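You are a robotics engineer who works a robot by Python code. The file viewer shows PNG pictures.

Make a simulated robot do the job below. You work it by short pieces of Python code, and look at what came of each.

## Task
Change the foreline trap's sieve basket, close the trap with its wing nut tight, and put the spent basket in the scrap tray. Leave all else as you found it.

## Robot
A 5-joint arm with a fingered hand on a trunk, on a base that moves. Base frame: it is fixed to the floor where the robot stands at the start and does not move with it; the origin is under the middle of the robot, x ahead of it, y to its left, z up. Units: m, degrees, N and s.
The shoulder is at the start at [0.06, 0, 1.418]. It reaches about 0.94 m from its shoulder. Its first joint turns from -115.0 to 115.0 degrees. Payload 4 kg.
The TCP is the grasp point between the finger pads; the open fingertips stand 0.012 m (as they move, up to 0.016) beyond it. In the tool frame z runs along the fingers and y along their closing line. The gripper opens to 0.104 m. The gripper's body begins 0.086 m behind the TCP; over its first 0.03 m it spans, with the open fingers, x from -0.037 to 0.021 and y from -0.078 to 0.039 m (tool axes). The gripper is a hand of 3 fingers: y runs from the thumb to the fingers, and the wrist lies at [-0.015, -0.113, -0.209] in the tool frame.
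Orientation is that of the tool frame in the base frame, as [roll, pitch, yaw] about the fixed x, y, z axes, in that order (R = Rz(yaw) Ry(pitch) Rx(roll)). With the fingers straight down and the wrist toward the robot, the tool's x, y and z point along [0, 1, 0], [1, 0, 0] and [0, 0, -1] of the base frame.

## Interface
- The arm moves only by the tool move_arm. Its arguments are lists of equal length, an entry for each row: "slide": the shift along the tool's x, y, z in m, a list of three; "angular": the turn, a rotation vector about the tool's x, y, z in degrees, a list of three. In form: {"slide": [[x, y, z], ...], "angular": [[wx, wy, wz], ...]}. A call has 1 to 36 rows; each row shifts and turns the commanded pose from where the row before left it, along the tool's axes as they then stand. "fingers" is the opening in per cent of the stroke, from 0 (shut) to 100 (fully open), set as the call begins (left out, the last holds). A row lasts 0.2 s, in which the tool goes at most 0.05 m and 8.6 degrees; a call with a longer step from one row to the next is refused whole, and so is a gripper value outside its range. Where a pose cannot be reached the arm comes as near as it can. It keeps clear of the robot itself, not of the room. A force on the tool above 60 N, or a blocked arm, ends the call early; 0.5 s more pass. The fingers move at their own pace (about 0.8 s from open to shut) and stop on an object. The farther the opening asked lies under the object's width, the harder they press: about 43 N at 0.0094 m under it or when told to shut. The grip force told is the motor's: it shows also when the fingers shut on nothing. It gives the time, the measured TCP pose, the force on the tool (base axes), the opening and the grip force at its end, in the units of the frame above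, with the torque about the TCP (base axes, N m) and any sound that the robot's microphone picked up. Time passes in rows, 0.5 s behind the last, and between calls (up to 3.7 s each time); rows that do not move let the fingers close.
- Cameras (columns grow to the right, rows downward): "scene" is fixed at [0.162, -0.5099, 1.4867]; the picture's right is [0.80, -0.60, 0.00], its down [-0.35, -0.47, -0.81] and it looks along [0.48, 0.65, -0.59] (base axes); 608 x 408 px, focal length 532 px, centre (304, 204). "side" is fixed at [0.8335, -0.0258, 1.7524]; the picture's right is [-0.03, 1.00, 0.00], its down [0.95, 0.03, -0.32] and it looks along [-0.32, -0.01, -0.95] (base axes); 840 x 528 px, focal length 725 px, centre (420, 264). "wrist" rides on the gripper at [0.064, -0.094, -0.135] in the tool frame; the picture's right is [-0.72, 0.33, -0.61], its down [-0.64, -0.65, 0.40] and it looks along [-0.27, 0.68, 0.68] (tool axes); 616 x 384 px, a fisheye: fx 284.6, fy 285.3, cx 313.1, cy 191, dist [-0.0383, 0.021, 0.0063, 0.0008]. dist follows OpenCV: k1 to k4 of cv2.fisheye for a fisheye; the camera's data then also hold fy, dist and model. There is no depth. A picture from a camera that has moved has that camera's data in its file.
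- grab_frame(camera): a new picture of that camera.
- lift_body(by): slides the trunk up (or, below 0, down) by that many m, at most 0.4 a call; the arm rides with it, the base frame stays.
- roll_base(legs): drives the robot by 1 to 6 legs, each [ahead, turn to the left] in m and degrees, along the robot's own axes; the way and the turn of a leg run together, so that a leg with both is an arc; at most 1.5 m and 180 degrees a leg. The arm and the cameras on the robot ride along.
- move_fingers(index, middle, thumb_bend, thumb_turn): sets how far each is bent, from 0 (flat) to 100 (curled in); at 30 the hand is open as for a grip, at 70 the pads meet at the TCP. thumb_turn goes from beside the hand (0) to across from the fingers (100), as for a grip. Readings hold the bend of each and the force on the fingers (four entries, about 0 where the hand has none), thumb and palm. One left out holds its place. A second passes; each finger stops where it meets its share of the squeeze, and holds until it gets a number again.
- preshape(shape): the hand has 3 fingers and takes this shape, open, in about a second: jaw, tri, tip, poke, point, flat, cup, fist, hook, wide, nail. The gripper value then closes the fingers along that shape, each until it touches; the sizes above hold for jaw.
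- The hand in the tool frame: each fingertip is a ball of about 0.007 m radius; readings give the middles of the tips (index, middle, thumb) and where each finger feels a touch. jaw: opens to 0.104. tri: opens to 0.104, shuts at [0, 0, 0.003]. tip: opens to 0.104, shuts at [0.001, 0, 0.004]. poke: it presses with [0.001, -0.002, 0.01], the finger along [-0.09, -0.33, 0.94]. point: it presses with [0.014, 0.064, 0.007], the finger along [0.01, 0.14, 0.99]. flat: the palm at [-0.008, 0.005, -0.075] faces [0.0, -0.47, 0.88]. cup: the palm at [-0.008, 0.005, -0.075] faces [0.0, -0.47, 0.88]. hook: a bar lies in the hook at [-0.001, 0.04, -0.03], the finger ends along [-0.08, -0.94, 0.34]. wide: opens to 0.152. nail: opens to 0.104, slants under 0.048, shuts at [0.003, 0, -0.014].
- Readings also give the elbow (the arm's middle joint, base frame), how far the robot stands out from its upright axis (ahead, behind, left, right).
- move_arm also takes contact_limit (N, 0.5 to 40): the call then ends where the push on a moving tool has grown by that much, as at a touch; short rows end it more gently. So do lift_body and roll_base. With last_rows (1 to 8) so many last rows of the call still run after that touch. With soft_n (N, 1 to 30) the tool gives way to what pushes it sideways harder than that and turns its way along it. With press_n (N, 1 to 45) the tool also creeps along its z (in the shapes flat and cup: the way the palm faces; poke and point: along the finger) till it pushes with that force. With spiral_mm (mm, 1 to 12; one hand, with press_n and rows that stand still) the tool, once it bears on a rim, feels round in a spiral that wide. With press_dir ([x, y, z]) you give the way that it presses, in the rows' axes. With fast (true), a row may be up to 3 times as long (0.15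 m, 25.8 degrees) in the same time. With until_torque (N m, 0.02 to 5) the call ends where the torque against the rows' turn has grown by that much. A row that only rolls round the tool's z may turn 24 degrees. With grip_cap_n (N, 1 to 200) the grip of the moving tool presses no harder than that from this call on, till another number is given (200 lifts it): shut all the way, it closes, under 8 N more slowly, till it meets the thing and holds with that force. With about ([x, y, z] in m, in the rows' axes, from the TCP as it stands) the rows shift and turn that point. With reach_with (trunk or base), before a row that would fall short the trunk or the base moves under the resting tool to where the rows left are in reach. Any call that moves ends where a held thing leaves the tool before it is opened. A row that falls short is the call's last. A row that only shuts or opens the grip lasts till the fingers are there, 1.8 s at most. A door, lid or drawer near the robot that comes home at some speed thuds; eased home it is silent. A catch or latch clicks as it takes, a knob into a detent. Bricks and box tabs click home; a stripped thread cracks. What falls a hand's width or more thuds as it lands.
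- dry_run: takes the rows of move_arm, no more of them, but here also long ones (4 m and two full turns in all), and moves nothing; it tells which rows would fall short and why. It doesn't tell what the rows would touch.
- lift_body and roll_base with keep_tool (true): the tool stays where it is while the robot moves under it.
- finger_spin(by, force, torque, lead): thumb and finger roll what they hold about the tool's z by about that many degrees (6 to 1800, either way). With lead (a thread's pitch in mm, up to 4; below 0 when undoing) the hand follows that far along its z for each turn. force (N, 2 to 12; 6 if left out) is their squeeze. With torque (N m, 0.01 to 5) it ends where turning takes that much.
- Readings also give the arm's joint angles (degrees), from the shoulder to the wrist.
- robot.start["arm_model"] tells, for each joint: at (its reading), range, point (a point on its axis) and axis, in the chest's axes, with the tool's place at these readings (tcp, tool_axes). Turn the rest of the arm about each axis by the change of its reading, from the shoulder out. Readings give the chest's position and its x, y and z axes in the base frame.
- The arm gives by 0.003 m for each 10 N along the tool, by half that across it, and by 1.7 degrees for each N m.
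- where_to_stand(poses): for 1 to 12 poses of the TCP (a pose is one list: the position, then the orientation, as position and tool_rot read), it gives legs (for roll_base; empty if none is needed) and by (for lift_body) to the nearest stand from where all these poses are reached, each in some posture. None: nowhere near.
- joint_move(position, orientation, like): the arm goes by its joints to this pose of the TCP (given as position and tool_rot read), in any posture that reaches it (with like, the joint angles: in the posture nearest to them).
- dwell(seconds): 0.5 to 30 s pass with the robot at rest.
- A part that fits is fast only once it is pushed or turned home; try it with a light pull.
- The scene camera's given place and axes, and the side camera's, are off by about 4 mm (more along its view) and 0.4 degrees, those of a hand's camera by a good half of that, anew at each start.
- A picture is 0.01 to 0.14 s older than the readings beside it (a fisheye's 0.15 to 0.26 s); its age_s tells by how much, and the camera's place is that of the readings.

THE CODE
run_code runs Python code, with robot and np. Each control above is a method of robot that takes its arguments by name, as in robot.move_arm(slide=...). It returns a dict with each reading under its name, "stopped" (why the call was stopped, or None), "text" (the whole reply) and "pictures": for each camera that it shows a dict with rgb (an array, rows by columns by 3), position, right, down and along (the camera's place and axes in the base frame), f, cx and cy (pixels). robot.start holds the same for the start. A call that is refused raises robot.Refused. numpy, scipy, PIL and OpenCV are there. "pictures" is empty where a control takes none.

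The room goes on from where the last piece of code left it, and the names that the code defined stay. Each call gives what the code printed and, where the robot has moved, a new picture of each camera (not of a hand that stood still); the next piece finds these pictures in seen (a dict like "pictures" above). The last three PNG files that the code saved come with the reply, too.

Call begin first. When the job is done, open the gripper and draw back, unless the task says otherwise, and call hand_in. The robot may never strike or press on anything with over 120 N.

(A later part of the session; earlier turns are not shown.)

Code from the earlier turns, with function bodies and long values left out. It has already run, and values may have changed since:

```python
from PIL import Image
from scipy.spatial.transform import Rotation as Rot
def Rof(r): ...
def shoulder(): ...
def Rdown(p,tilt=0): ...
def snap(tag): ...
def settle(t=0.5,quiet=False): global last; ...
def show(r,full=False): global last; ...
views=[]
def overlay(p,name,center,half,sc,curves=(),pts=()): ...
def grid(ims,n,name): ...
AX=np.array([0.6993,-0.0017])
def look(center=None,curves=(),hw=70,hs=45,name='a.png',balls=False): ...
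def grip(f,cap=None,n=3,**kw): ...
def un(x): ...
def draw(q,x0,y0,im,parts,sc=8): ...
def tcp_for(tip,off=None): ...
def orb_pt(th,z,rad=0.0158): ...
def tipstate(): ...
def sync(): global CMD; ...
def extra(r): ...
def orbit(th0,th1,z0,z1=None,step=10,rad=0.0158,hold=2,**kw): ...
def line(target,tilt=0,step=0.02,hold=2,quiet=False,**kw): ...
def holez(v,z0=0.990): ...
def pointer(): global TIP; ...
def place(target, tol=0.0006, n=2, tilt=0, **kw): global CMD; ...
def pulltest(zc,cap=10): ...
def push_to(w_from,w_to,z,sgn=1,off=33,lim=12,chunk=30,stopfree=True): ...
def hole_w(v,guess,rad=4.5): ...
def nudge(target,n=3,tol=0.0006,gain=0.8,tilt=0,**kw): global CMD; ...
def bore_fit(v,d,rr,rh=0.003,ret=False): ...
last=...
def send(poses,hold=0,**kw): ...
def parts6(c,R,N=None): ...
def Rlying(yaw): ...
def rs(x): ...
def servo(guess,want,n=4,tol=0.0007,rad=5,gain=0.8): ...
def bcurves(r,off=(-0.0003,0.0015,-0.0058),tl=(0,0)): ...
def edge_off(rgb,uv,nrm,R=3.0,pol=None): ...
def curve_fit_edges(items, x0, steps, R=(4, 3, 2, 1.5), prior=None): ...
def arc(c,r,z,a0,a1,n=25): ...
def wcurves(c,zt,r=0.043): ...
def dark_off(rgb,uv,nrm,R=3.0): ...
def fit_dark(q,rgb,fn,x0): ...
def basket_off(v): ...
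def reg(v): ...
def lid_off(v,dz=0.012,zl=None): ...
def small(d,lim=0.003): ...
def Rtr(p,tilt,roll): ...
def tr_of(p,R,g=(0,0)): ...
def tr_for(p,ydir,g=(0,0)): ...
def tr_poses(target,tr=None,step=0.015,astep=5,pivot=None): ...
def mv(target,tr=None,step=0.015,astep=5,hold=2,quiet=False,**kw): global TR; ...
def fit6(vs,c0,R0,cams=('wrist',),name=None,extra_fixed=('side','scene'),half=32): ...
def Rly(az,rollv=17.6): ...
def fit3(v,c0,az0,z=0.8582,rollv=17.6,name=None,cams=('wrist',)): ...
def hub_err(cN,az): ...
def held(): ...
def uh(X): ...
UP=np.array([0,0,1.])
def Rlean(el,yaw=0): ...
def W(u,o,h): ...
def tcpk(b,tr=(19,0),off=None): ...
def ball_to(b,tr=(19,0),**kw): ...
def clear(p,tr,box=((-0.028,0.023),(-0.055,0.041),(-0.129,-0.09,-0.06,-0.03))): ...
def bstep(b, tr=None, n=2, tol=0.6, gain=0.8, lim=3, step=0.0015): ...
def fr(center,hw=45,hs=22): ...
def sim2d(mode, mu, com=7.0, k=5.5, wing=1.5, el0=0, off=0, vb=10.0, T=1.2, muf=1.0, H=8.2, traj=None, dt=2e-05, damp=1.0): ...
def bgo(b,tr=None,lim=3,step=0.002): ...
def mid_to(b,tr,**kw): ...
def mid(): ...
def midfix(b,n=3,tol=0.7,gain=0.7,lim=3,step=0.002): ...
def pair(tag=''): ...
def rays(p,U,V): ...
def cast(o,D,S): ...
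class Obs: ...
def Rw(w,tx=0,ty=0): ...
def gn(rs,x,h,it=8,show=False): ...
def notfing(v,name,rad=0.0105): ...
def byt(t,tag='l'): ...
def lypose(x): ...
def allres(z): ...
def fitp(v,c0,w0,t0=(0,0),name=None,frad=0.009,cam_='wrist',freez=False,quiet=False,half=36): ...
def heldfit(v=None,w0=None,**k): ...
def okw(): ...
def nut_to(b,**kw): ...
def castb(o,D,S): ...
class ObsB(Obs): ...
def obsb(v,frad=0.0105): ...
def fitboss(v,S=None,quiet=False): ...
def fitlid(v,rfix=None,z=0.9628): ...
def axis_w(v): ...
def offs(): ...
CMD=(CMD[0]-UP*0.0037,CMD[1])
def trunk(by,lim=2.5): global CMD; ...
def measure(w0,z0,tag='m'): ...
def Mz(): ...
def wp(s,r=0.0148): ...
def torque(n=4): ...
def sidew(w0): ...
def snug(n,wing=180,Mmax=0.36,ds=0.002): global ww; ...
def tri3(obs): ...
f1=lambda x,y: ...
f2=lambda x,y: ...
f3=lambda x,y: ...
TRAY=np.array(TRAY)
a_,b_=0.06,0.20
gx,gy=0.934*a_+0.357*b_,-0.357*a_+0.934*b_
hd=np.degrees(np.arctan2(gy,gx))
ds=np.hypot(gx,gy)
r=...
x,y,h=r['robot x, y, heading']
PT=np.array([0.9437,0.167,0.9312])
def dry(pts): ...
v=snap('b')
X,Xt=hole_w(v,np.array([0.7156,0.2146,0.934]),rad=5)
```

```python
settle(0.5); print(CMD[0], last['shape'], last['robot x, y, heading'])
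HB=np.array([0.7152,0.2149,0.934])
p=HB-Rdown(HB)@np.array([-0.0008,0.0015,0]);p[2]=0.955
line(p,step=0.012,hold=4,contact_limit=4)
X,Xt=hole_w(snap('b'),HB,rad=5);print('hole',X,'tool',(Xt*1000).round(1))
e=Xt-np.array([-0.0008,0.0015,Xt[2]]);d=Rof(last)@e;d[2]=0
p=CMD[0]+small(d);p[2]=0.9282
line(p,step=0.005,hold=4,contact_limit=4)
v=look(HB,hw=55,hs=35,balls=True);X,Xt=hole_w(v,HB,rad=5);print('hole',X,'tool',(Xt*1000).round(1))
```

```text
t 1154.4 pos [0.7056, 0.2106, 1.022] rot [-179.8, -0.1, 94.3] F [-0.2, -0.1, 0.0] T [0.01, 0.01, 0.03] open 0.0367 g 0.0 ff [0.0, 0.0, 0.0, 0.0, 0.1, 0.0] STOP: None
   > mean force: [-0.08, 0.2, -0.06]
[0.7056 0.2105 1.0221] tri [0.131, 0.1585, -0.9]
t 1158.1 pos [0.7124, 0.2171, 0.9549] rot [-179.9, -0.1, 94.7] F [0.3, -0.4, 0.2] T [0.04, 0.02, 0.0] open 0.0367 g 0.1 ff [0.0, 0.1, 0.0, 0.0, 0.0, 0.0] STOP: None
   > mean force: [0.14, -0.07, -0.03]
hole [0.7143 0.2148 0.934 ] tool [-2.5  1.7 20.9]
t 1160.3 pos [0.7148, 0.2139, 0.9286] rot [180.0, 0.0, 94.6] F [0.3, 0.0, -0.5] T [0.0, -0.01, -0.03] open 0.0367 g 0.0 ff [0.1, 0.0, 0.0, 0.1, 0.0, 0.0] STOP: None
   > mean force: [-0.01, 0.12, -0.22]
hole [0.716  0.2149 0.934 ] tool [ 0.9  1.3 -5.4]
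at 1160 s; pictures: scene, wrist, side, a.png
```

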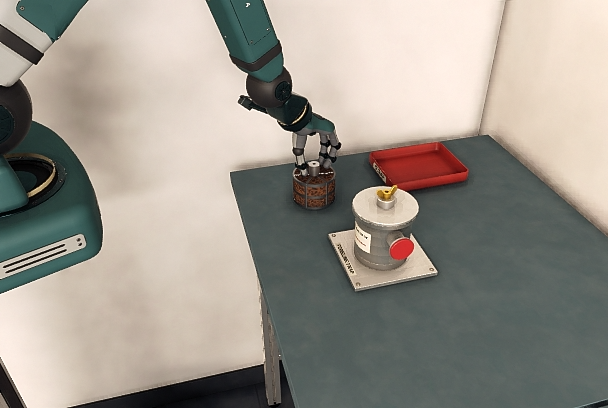

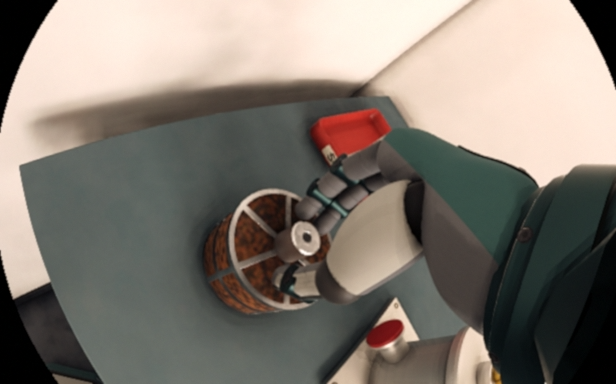

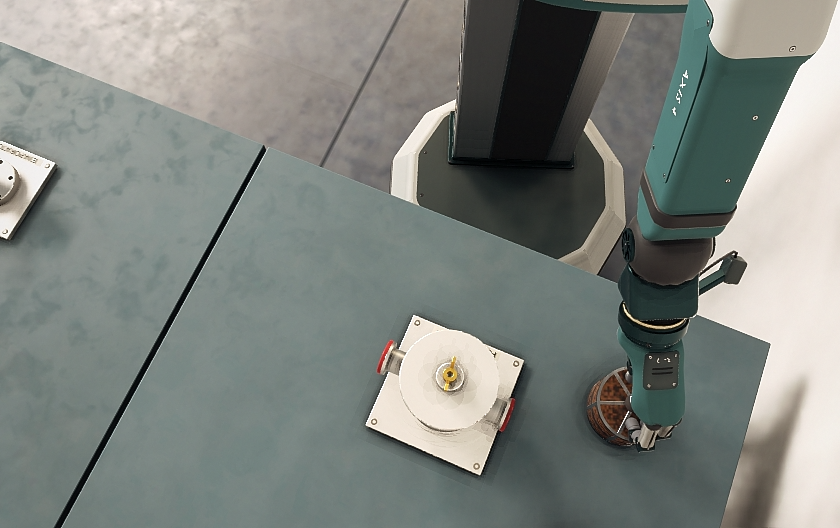

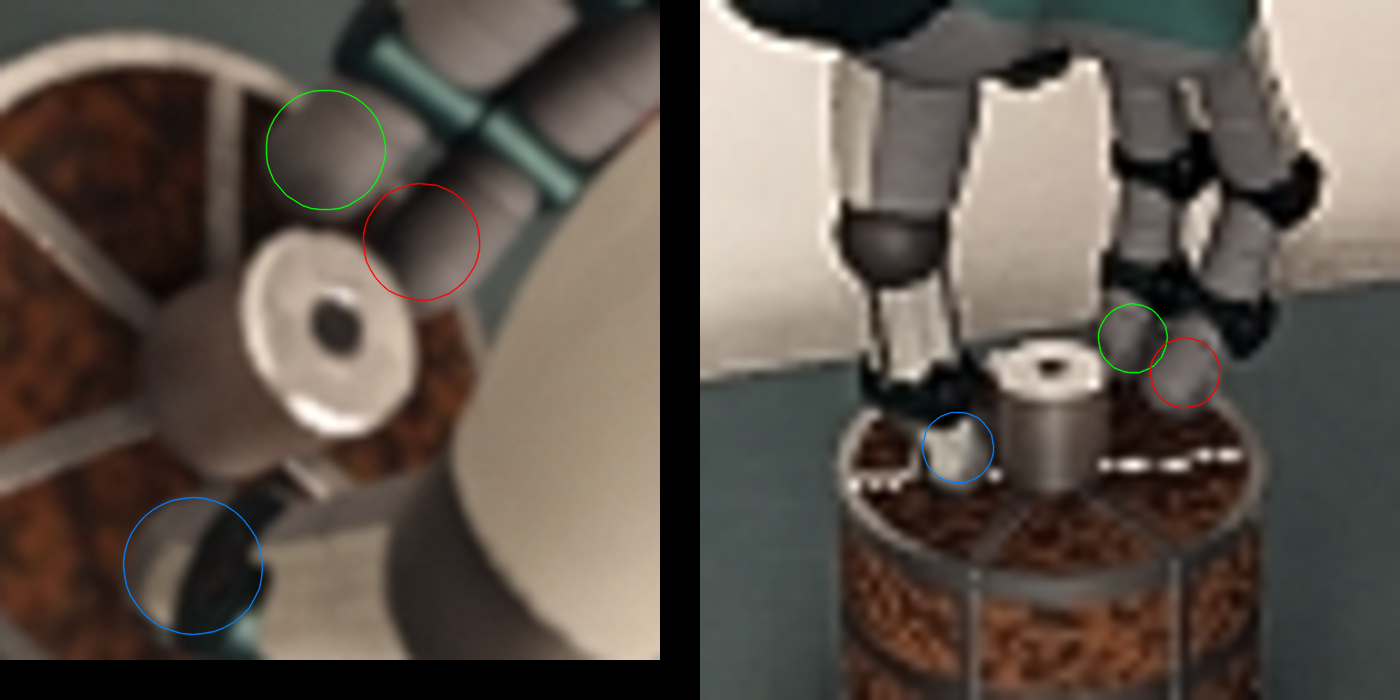

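```python
grip(0,cap=18,n=8);settle(1.0);z_b=last['position'][2]
line(CMD[0]+UP*0.007,step=0.002,hold=4);settle(2.0)
v=snap('b');X,Xt=hole_w(v,np.array(last['position'])+Rof(last)@np.array([0,0.0015,-0.0055]),rad=5);print('tool',(Xt*1000).round(1),last['fingertips'])
settle(2.0)
v=look(np.array(last['position'])-UP*0.03,hw=80,hs=45);X,Xt=hole_w(v,np.array(last['position'])+Rof(last)@np.array([0,0.0015,-0.0055]),rad=5);print('tool',(Xt*1000).round(1),last['fingertips'])
```

```text
t 1163.1 pos [0.7129, 0.214, 0.9289] rot [180.0, 0.0, 94.6] F [-0.3, -0.1, -0.2] T [-0.01, -0.05, -0.04] open 0.0133 g 12.8 ff [8.0, 4.2, 0.0, 0.0, 10.9, 0.0] STOP: None
   > mean force: [0.15, -0.22, 0.08]
   > touch: [[0.007, 0.0104, 0.0045], [-0.0048, 0.0082, 0.0045], [0.0016, -0.0095, 0.0033]]
   tips [[0.0097, 0.0148, 0.0049], [-0.0092, 0.0106, 0.0038], [-0.0007, -0.0148, 0.0025]] [63.0, 68.0, 64.0, 100.0]
t 1164.1 pos [0.7129, 0.214, 0.9289] rot [180.0, 0.0, 94.6] F [0.0, -1.5, -1.0] T [-0.01, -0.03, 0.02] open 0.0133 g 12.7 ff [8.0, 4.2, 0.1, 0.0, 11.0, 0.1] STOP: None
   > mean force: [0.02, -0.73, 0.16]
   > touch: [[0.0068, 0.0101, 0.004], [-0.0052, 0.008, 0.004], [0.0007, -0.0098, 0.0031]]
t 1165.8 pos [0.7123, 0.2139, 0.9343] rot [180.0, 0.0, 94.6] F [1.4, -0.2, -2.7] T [-0.01, 0.03, 0.0] open 0.013 g 17.7 ff [10.9, 5.9, 0.0, 0.0, 14.8, 0.0] STOP: None
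   > mean force: [0.01, 0.26, -3.88]
   > touch: [[0.0086, 0.0108, 0.0038], [-0.0053, 0.0079, 0.0042], [0.0012, -0.0097, 0.0036]]
t 1167.8 pos [0.7122, 0.2138, 0.9342] rot [180.0, 0.0, 94.6] F [-0.3, -0.5, -3.9] T [0.02, -0.01, -0.02] open 0.013 g 18.2 ff [10.9, 6.0, 0.0, 0.0, 14.9, 0.0] STOP: None
   > mean force: [0.09, -0.07, -3.48]
   > touch: [[0.0082, 0.0106, 0.004], [-0.0051, 0.0079, 0.0038], [0.0013, -0.01, 0.0026]]
tool [ 2.1  1.6 -5.5] [[0.0089, 0.0155, 0.0042], [-0.0092, 0.0106, 0.0038], [0.0002, -0.0138, 0.0033]]
t 1169.8 pos [0.7123, 0.2138, 0.9342] rot [180.0, 0.0, 94.6] F [1.1, -0.5, -2.8] T [0.0, 0.03, 0.01] open 0.0123 g 17.9 ff [11.5, 5.8, 0.0, 0.0, 15.1, 0.0] STOP: None
   > mean force: [-0.05, -0.12, -3.46]
   > touch: [[0.0078, 0.0105, 0.0038], [-0.0048, 0.0077, 0.0041], [0.0005, -0.0098, 0.0036]]
tool [ 2.3  1.4 -5.5] [[0.0089, 0.0155, 0.0042], [-0.0087, 0.0109, 0.004], [0.0002, -0.0138, 0.0033]]
at 1170 s; pictures: scene, wrist, side, a.png
```

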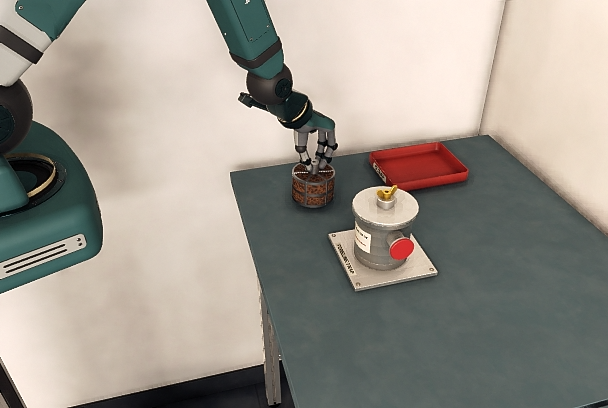

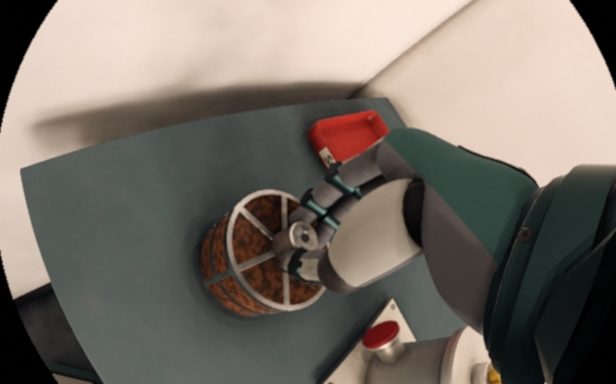

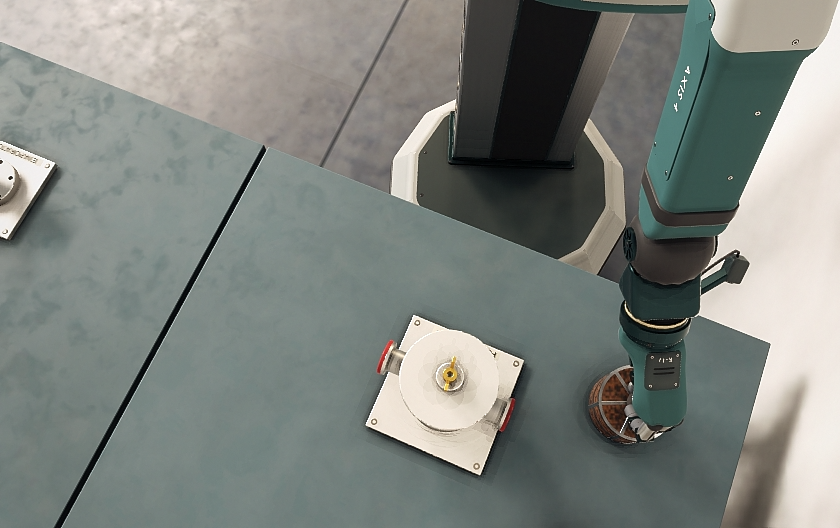

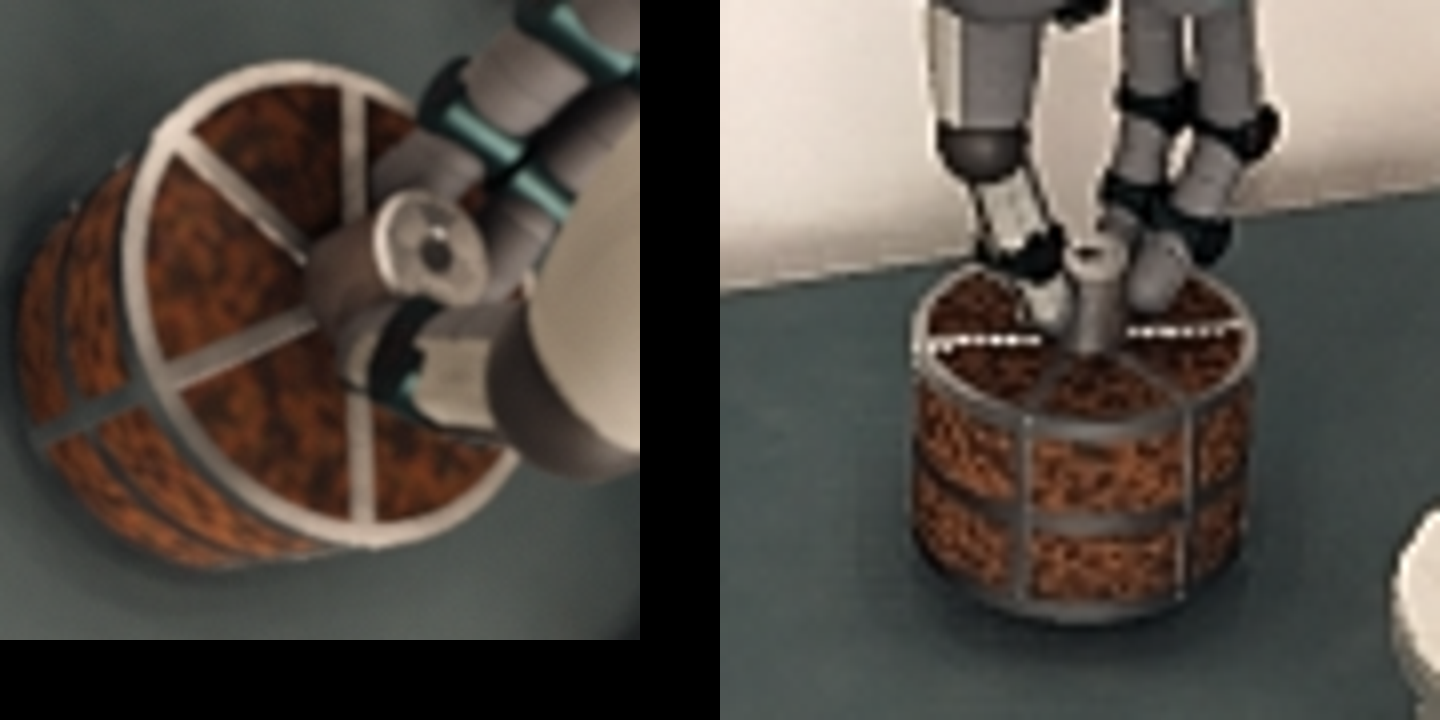

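```python
def okb():
    f=last['finger forces'];o=f[0]>3 and f[1]>1.5 and f[4]>5 and last['opening']>0.009 and not last['stopped']
    if not o: print('CHECK',f,last['opening'],last['stopped'])
    return o
line([0.713,0.214,0.968],step=0.005,hold=2)
if okb(): line([0.80,0.196,0.968],step=0.006,hold=2)
if okb(): line([0.946,0.164,0.968],step=0.006,hold=3,contact_limit=5)
settle(1.0);okb()
v=snap('t');P=np.array(last['position']);Bc=P+Rof(last)@np.array([0.002,0.0015,0])
ring=lambda z,r=0.043:np.array([[Bc[0]+r*np.cos(a),Bc[1]+r*np.sin(a),z] for a in np.linspace(0,2*np.pi,50)])
rim=np.concatenate([np.linspace(TRAY[i],TRAY[(i+1)%4],12) for i in range(4)])
cs=[ring(0.8535),rim,ring(P[2]-(z_b-0.8505))]
grid([overlay(v['wrist'],'wrist',np.array([*Bc[:2],0.89]),115,3,cs),overlay(v['scene'],'scene',np.array([*Bc[:2],0.90]),69,5,cs)],2,'a.png')
```

```text
t 1172.0 pos [0.7129, 0.2126, 0.9673] rot [180.0, 0.1, 94.6] F [0.0, 0.5, -4.0] T [-0.03, -0.02, -0.01] open 0.0122 g 18.2 ff [11.5, 5.7, 0.0, 0.1, 15.1, 0.1] STOP: None
   > mean force: [-0.25, -0.22, -3.8]
   > touch: [[0.008, 0.0114, 0.0044], [-0.0054, 0.0074, 0.0035], [0.001, -0.0102, 0.0027]]
t 1175.7 pos [0.8, 0.1965, 0.9675] rot [179.7, 0.2, 92.5] F [0.5, -0.5, -3.4] T [-0.02, 0.0, 0.01] open 0.0127 g 18.1 ff [12.1, 4.5, 0.0, 0.1, 15.5, 0.1] STOP: None
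   > mean force: [0.13, -0.13, -3.88]
   > touch: [[0.0075, 0.0109, 0.0043], [-0.006, 0.007, 0.0032], [0.0007, -0.0103, 0.0038]]
t 1182.5 pos [0.9456, 0.1636, 0.9665] rot [179.9, 0.0, 89.3] F [-0.7, -0.3, -3.1] T [-0.01, -0.01, 0.02] open 0.0117 g 18.0 ff [13.7, 3.7, 0.1, 0.0, 16.2, 0.0] STOP: None
   > mean force: [-0.34, -0.16, -3.75]
   > touch: [[0.0083, 0.0107, 0.0037], [-0.0064, 0.0052, 0.0027], [0.0016, -0.01, 0.0028]]
t 1183.5 pos [0.9456, 0.1637, 0.9666] rot [179.9, 0.0, 89.3] F [0.2, 0.2, -3.4] T [-0.03, 0.0, 0.01] open 0.0117 g 18.4 ff [13.7, 3.7, 0.0, 0.1, 16.3, 0.0] STOP: None
   > mean force: [0.06, -0.05, -3.61]
   > touch: [[0.0079, 0.0116, 0.004], [-0.0063, 0.0051, 0.0033], [0.0, -0.0101, 0.0032]]
at 1184 s; pictures: scene, wrist, side, a.png
```

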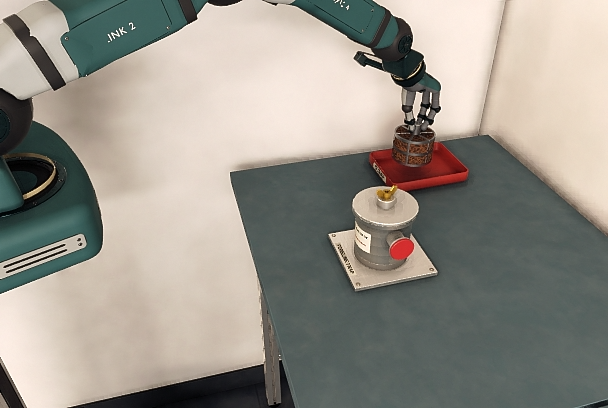

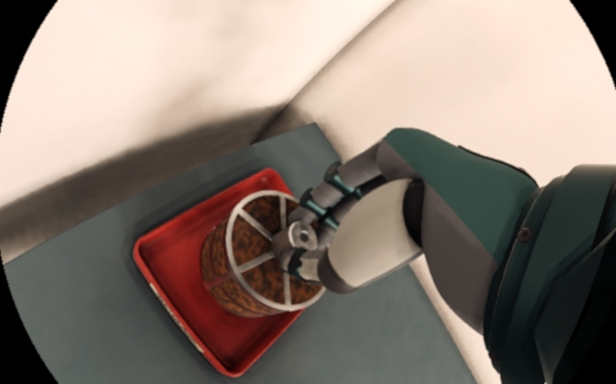

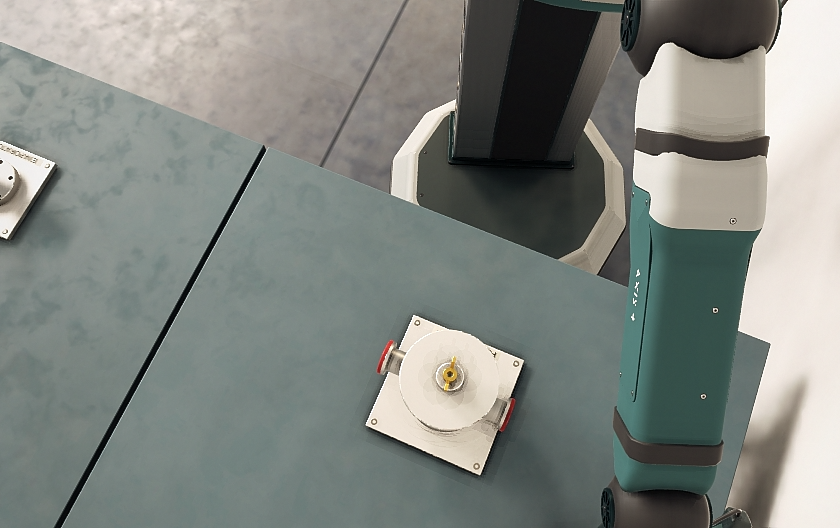

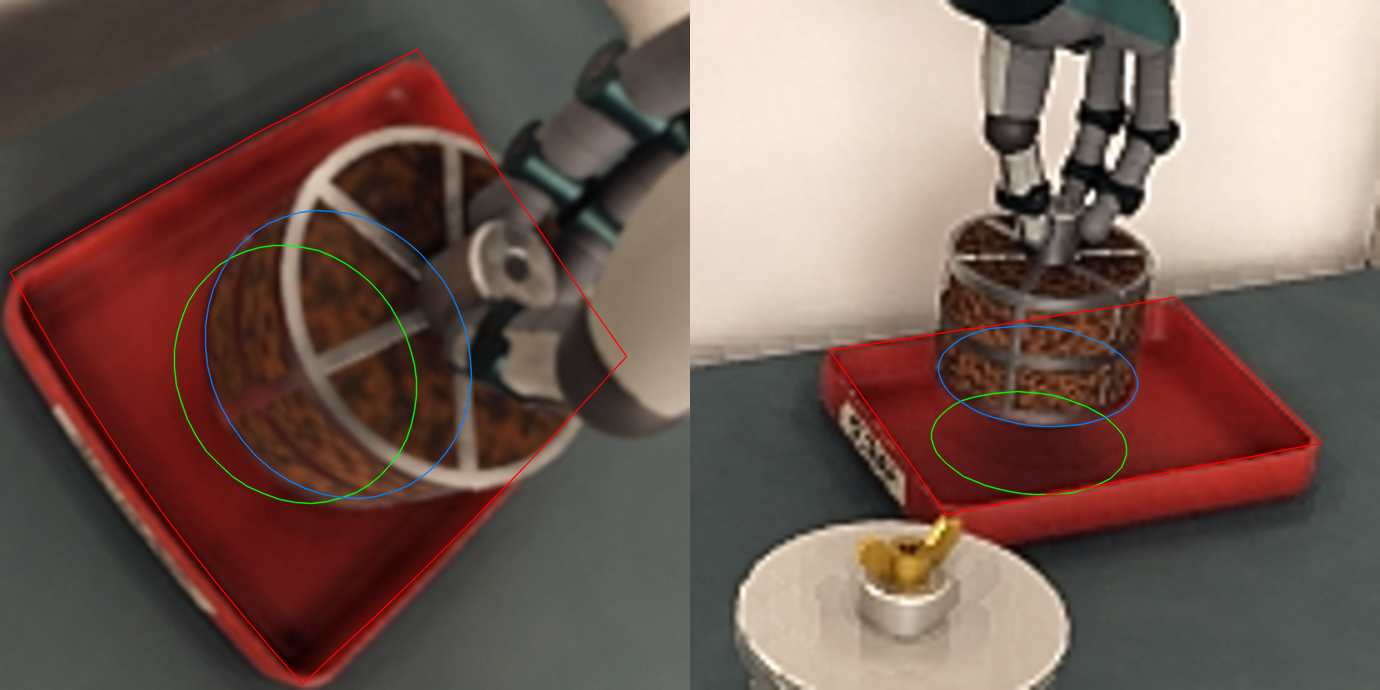

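```python
line([0.946,0.164,0.938],step=0.004,hold=3,contact_limit=3)
if not last['stopped']:
    line([0.946,0.164,0.9275],step=0.001,hold=2,contact_limit=3.2)
settle(1.0)
look(np.array([0.947,0.166,0.885]),hw=115,hs=58);print(last['position'],last['mean force'])
```

```text
t 1185.9 pos [0.946, 0.1621, 0.9368] rot [179.9, 0.0, 89.3] F [0.1, 0.3, -4.5] T [-0.05, 0.01, 0.01] open 0.0116 g 18.3 ff [14.0, 4.5, 0.1, 0.0, 16.0, 0.0] STOP: None
   > mean force: [0.42, -0.07, -3.74]
   > touch: [[0.008, 0.0107, 0.004], [-0.0038, 0.0066, 0.0043], [0.002, -0.0101, 0.0025]]
   !! ["stopped in row 8: the force on the tool changed by as much as was asked; the commanded pose now lies on the row's line, as far along as the tool got"]
t 1188.1 pos [0.9452, 0.164, 0.9324] rot [179.7, -0.1, 89.2] F [-0.5, -0.1, -2.2] T [0.02, -0.06, 0.03] open 0.0118 g 18.1 ff [13.8, 4.5, 0.1, 0.0, 16.4, 0.1] STOP: stopped in row 8: the force on the tool changed by as much as was asked; the commanded pose now lies on the row's line, as far along as the tool got
   > touch: [[0.0077, 0.0106, 0.004], [-0.0043, 0.0062, 0.0054], [0.0016, -0.0101, 0.0032]]
   > stopped in row 8: the force on the tool changed by as much as was asked; the commanded pose now lies on the row's line, as far along as the tool got
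t 1189.1 pos [0.9452, 0.164, 0.9324] rot [179.7, -0.1, 89.2] F [-1.0, 0.0, -1.5] T [-0.01, -0.04, 0.01] open 0.0118 g 17.6 ff [13.8, 4.5, 0.0, 0.1, 16.1, 0.0] STOP: None
   > mean force: [0.0, -0.26, -1.86]
   > touch: [[0.008, 0.0112, 0.0041], [-0.0037, 0.0065, 0.0053], [0.0017, -0.0104, 0.0032]]
[0.9452, 0.164, 0.9324] [0.0, -0.26, -1.86]
at 1189 s; pictures: scene, wrist, side, a.png
```

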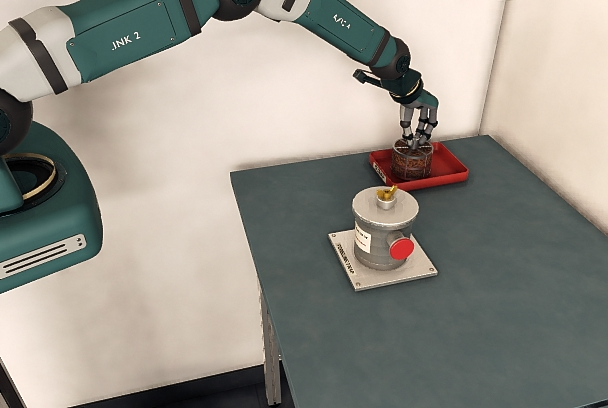

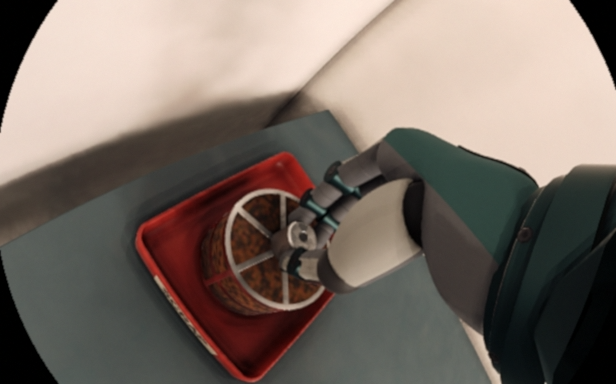

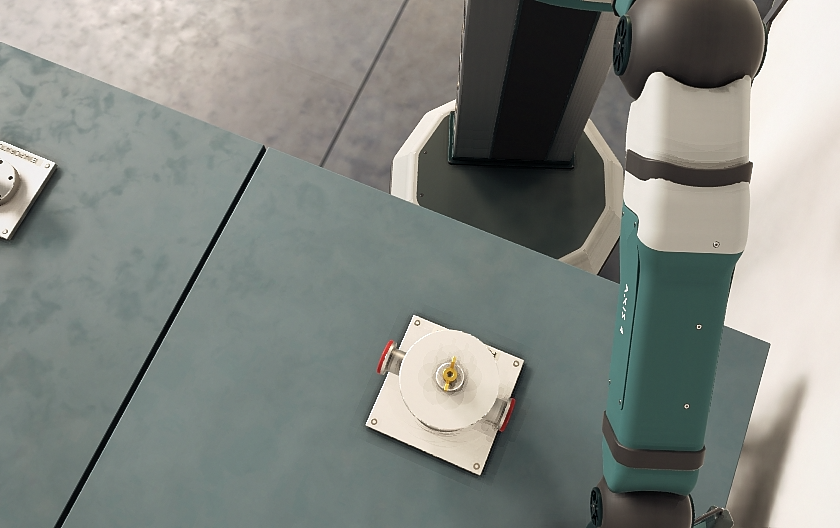

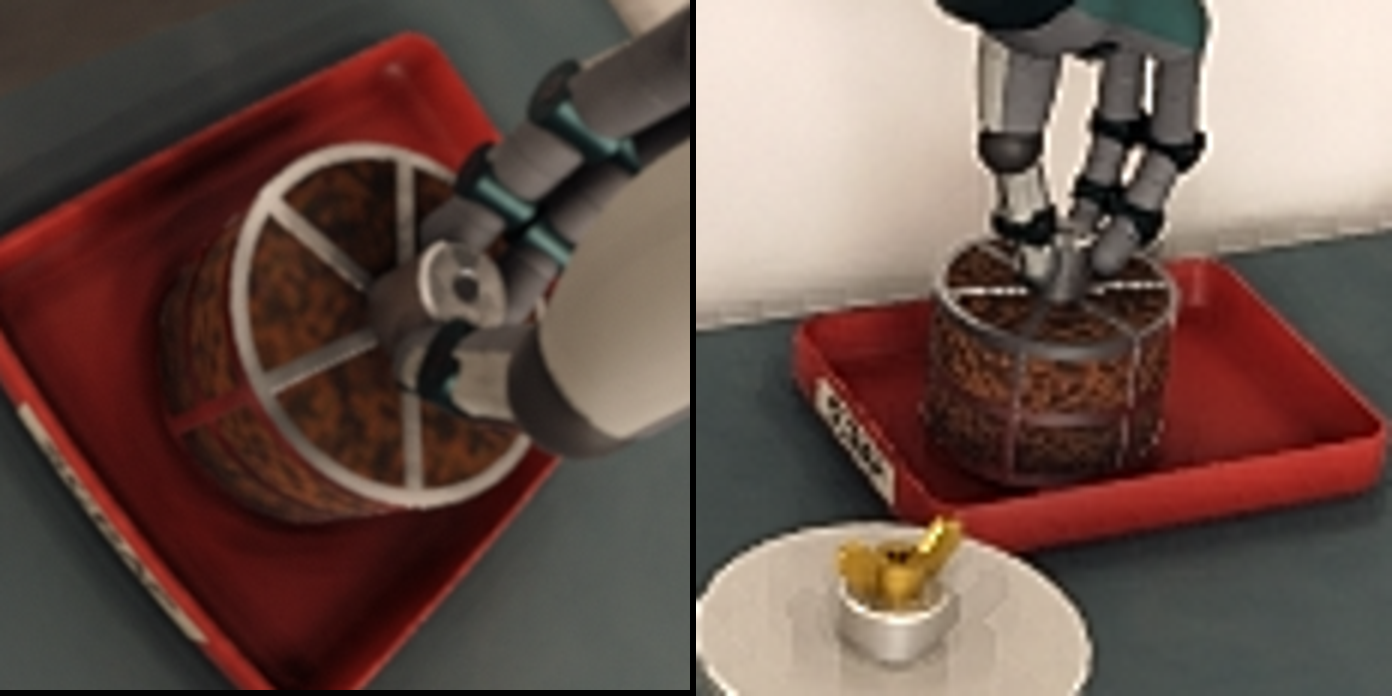

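```python
for i in range(3):
    if last['mean force'][2]>-0.7: break
    line(CMD[0]-UP*0.0008,step=0.0008,hold=4)
grip(38,cap=18,n=6)
line(CMD[0]+UP*0.04,step=0.006,hold=2,contact_limit=4)
if not last['stopped']:
    line([0.90,0.15,1.0],step=0.012,hold=2)
    line([0.80,0.13,1.07],step=0.015,hold=3)
settle(1.0)
vEnd=look(np.array([0.955,0.163,0.885]),hw=87,hs=58)
```

```text
t 1190.5 pos [0.9449, 0.164, 0.9325] rot [179.9, 0.3, 89.9] F [-0.3, -0.2, -2.4] T [0.01, -0.09, -0.04] open 0.0118 g 18.2 ff [13.9, 4.4, 0.0, 0.1, 16.0, 0.1] STOP: None
   > mean force: [-0.25, 0.14, -2.1]
   > touch: [[0.0077, 0.0111, 0.0036], [-0.0043, 0.0078, 0.0037], [0.0018, -0.0103, 0.0035]]
t 1191.8 pos [0.9451, 0.1638, 0.9319] rot [179.8, 0.3, 89.8] F [-1.1, -0.5, 2.3] T [0.01, -0.07, -0.02] open 0.0119 g 18.0 ff [13.3, 5.1, 0.0, 0.1, 16.0, 0.0] STOP: None
   > mean force: [-0.57, 0.09, 1.32]
   > touch: [[0.0079, 0.0098, 0.004], [-0.0043, 0.0074, 0.0047], [0.0023, -0.0101, 0.0027]]
t 1195.2 pos [0.9452, 0.1638, 0.9322] rot [-180.0, 0.3, 89.9] F [0.4, 0.6, 0.7] T [-0.03, 0.0, 0.01] open 0.0392 g 0.1 ff [0.1, 0.0, 0.0, 0.1, 0.1, 0.1] STOP: None
   > mean force: [0.03, -0.07, -0.23]
   tips [[0.0085, 0.0271, 0.0036], [-0.0093, 0.0272, 0.0038], [-0.0005, -0.0284, 0.0026]] [55.0, 55.0, 55.0, 100.0]
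t 1197.4 pos [0.9447, 0.165, 0.9713] rot [-180.0, 0.3, 89.9] F [0.6, 0.4, 0.1] T [-0.03, 0.01, -0.05] open 0.0392 g 0.0 ff [0.0, 0.1, 0.0, 0.1, 0.0, 0.0] STOP: None
   > mean force: [0.21, -0.06, -0.08]
t 1199.2 pos [0.8999, 0.1499, 0.9978] rot [-179.9, 0.2, 88.7] F [-0.3, -0.7, 0.3] T [0.0, -0.01, -0.01] open 0.0392 g 0.0 ff [0.0, 0.0, 0.1, 0.0, 0.1, 0.1] STOP: None
   > mean force: [-0.29, 0.15, 0.26]
t 1201.7 pos [0.8023, 0.1313, 1.0692] rot [-179.9, 0.0, 86.2] F [0.1, 0.4, 0.2] T [0.01, 0.04, -0.02] open 0.0392 g 0.1 ff [0.1, 0.1, 0.0, 0.0, 0.0, 0.0] STOP: None
   > mean force: [-0.1, 0.2, 0.03]
t 1202.7 pos [0.8026, 0.1313, 1.069] rot [-179.9, 0.0, 86.2] F [-0.5, 0.0, -0.3] T [0.0, -0.01, -0.01] open 0.0392 g 0.0 ff [0.1, 0.0, 0.0, 0.0, 0.0, 0.0] STOP: None
   > mean force: [0.09, 0.12, 0.09]
at 1203 s; pictures: scene, wrist, side, a.png
```

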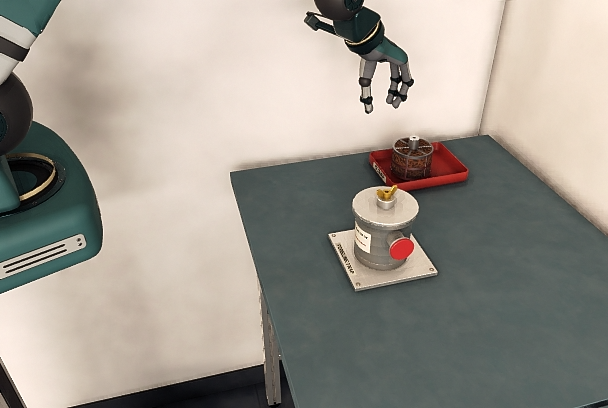

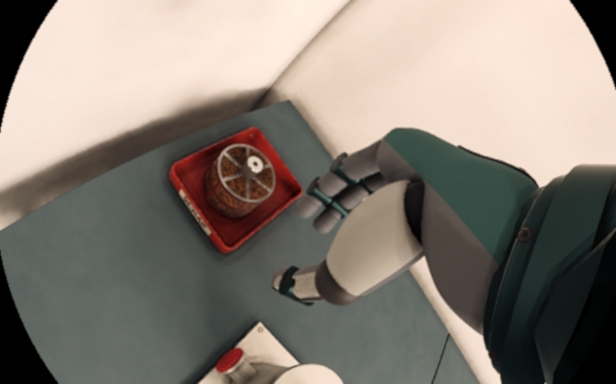

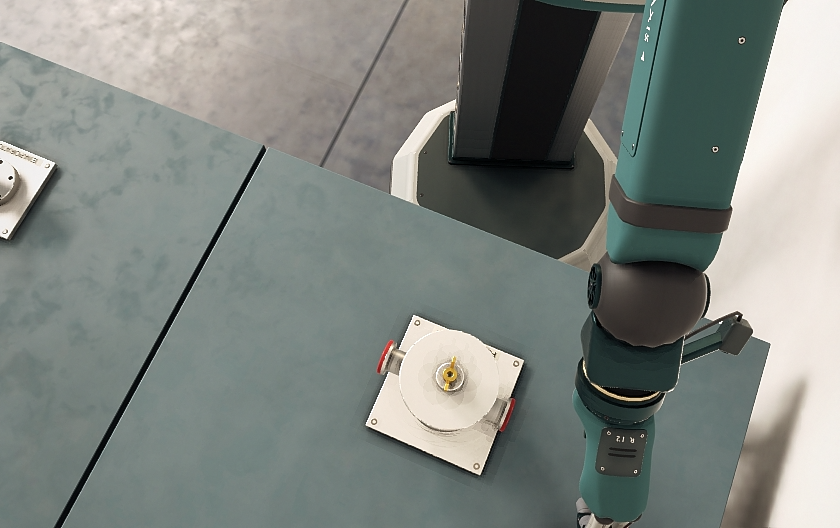

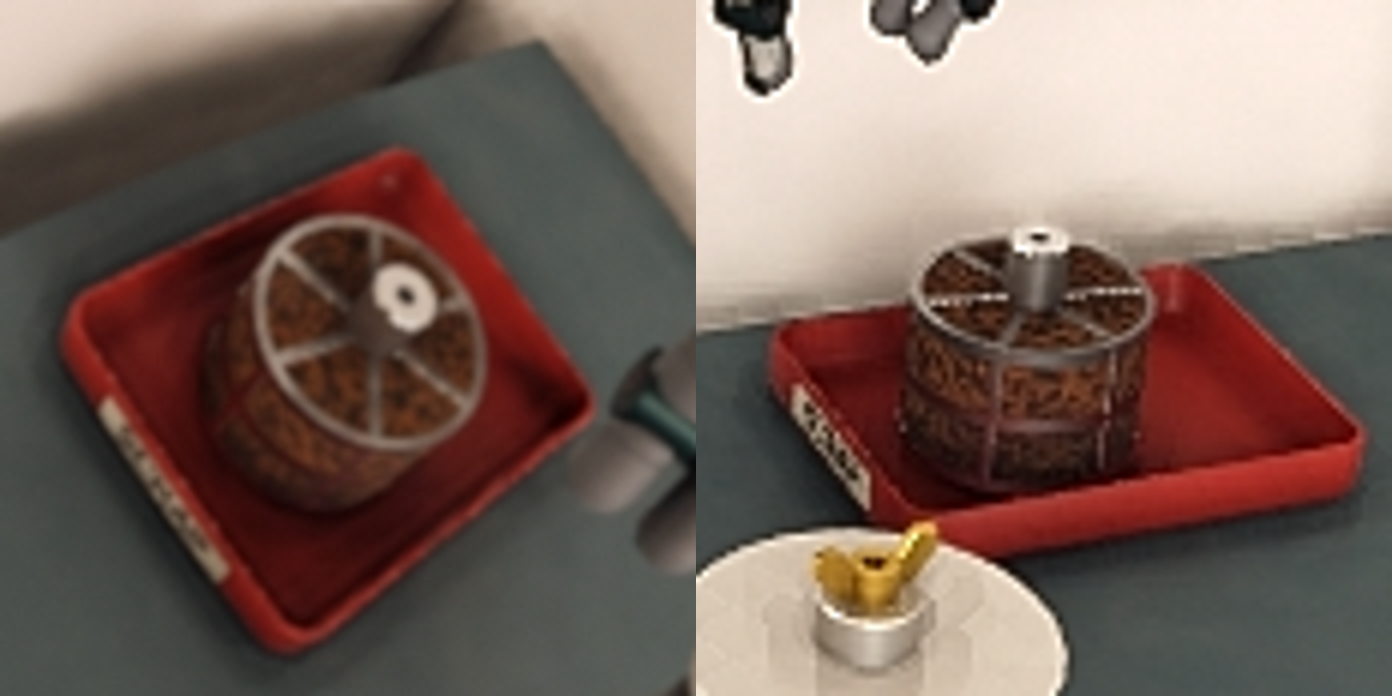

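```python
line([0.58,0.10,1.15],step=0.025,hold=2)
grip(100,cap=200,n=5);settle(3.0)
v=snap('end');pics=[];print('wing angle now %.1f (was -16.4 right after tightening)'%sidew(-16),sidew.x)
S0=robot.start['pictures']
grid([S0['scene']['rgb'],v['scene']['rgb'],np.array(Image.fromarray(S0['side']['rgb']).resize((608,382))),np.array(Image.fromarray(v['side']['rgb']).resize((608,382)))],2,'a.png')
c=np.array([*AX[:2],0.94])
grid([overlay(views[3]['scene'],'scene',c,60,6),overlay(v['scene'],'scene',c,60,6)],2,'b.png')
```

```text
t 1205.6 pos [0.5793, 0.1011, 1.1478] rot [-180.0, 0.2, 79.7] F [-0.1, 0.1, 0.1] T [0.01, 0.0, 0.02] open 0.0392 g 0.1 ff [0.1, 0.0, 0.0, 0.0, 0.0, 0.0] STOP: None
   > mean force: [-0.65, 0.03, -0.2]
t 1211.5 pos [0.5795, 0.1012, 1.1478] rot [-180.0, 0.2, 79.7] F [-0.2, 1.0, 0.1] T [-0.03, 0.0, 0.01] open 0.0977 g 0.1 ff [0.0, 0.0, 0.1, 0.0, 0.1, 0.0] STOP: None
   > mean force: [-0.08, 0.03, 0.07]
   tips [[0.009, 0.0541, 0.0036], [-0.0092, 0.0594, 0.0043], [0.0001, -0.0588, 0.0026]] [33.0, 30.0, 34.0, 98.0]
t 1214.8 pos [0.5795, 0.1012, 1.1478] rot [-180.0, 0.2, 79.7] F [0.0, -0.1, 0.6] T [0.01, 0.0, 0.0] open 0.0977 g 0.0 ff [0.0, 0.1, 0.0, 0.0, 0.1, 0.0] STOP: None
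   > mean force: [0.0, 0.01, -0.08]
wing angle now -16.4 (was -16.4 right after tightening) [699.378   -1.6073 -16.3666]
at 1218 s; pictures: scene, wrist, side, a.png, b.png
```

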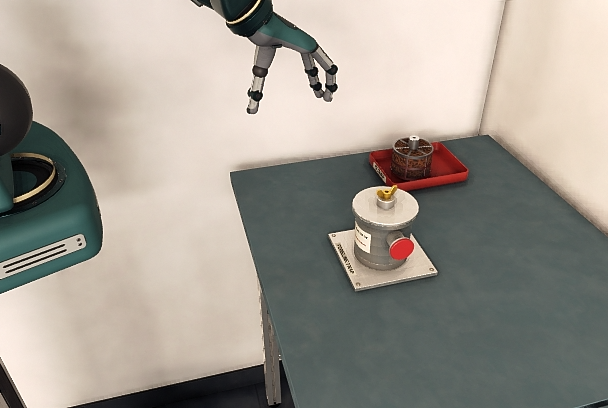

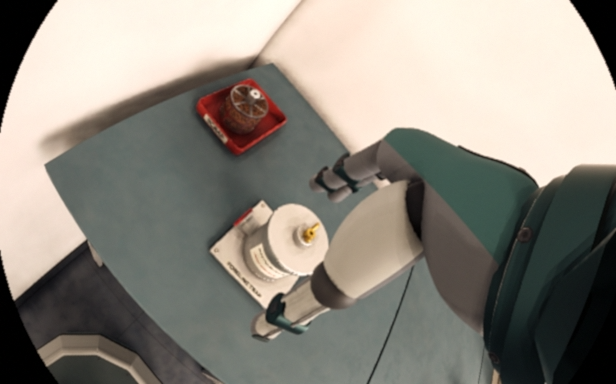

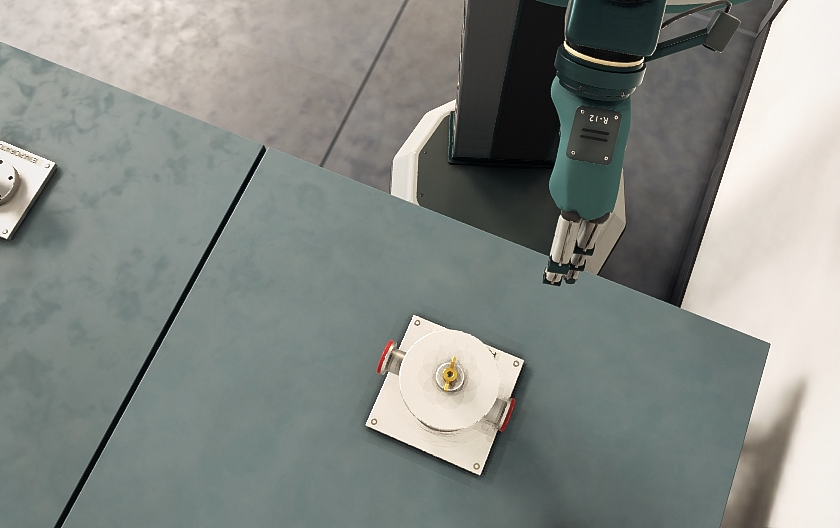

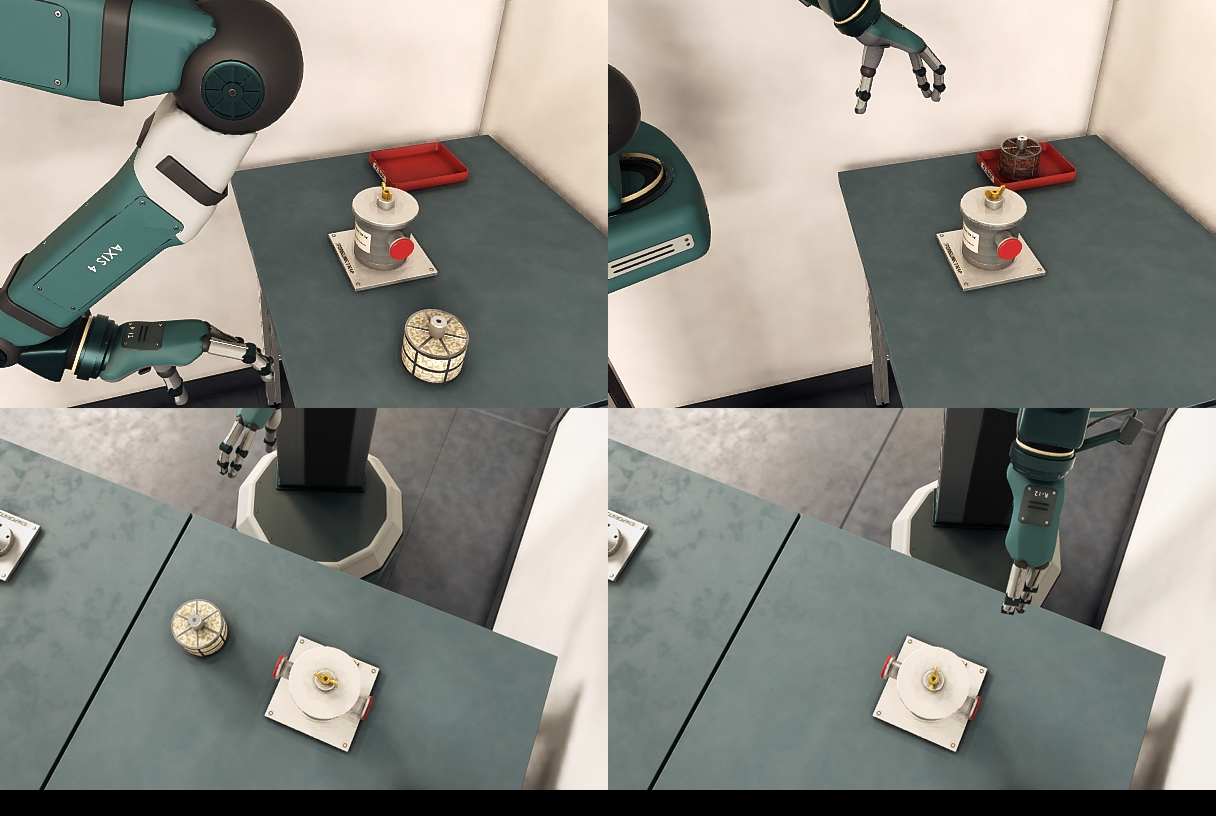

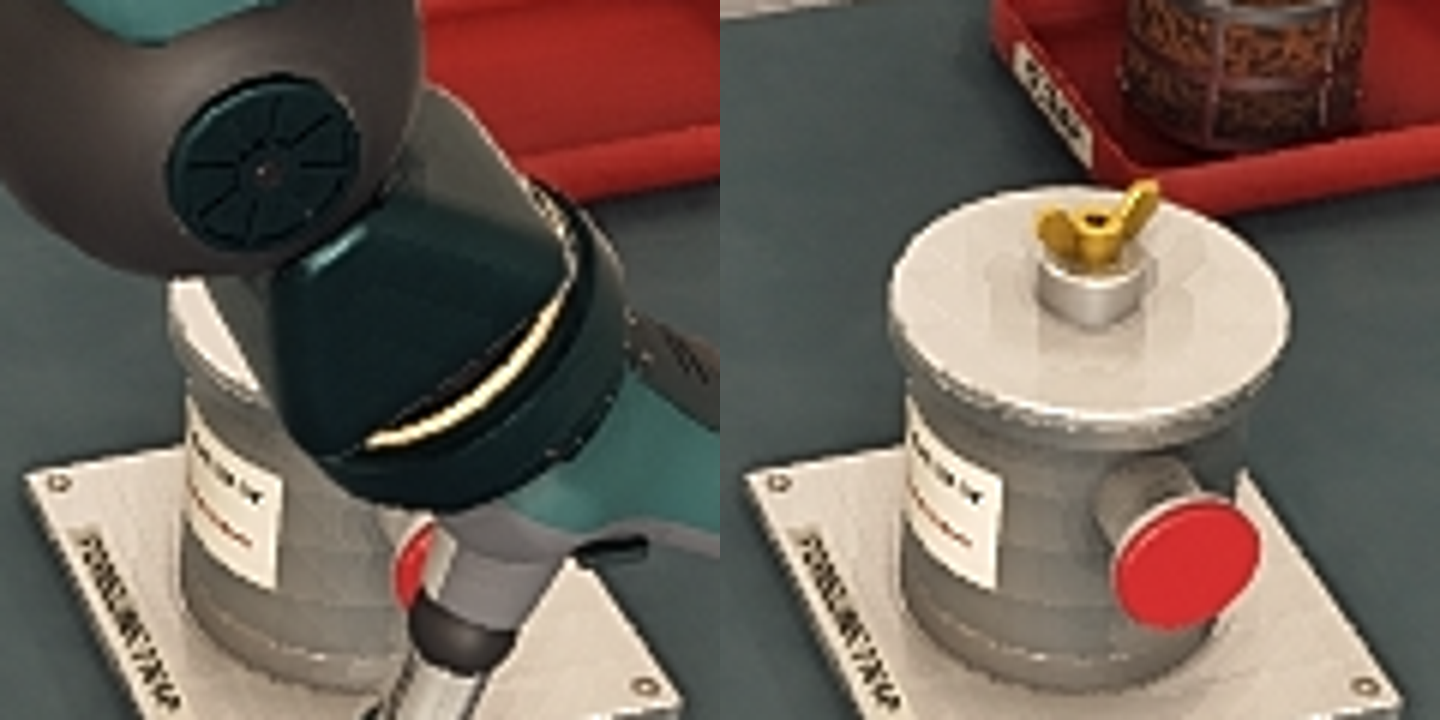

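Request:
hand_in()

```text
Handed in.
```

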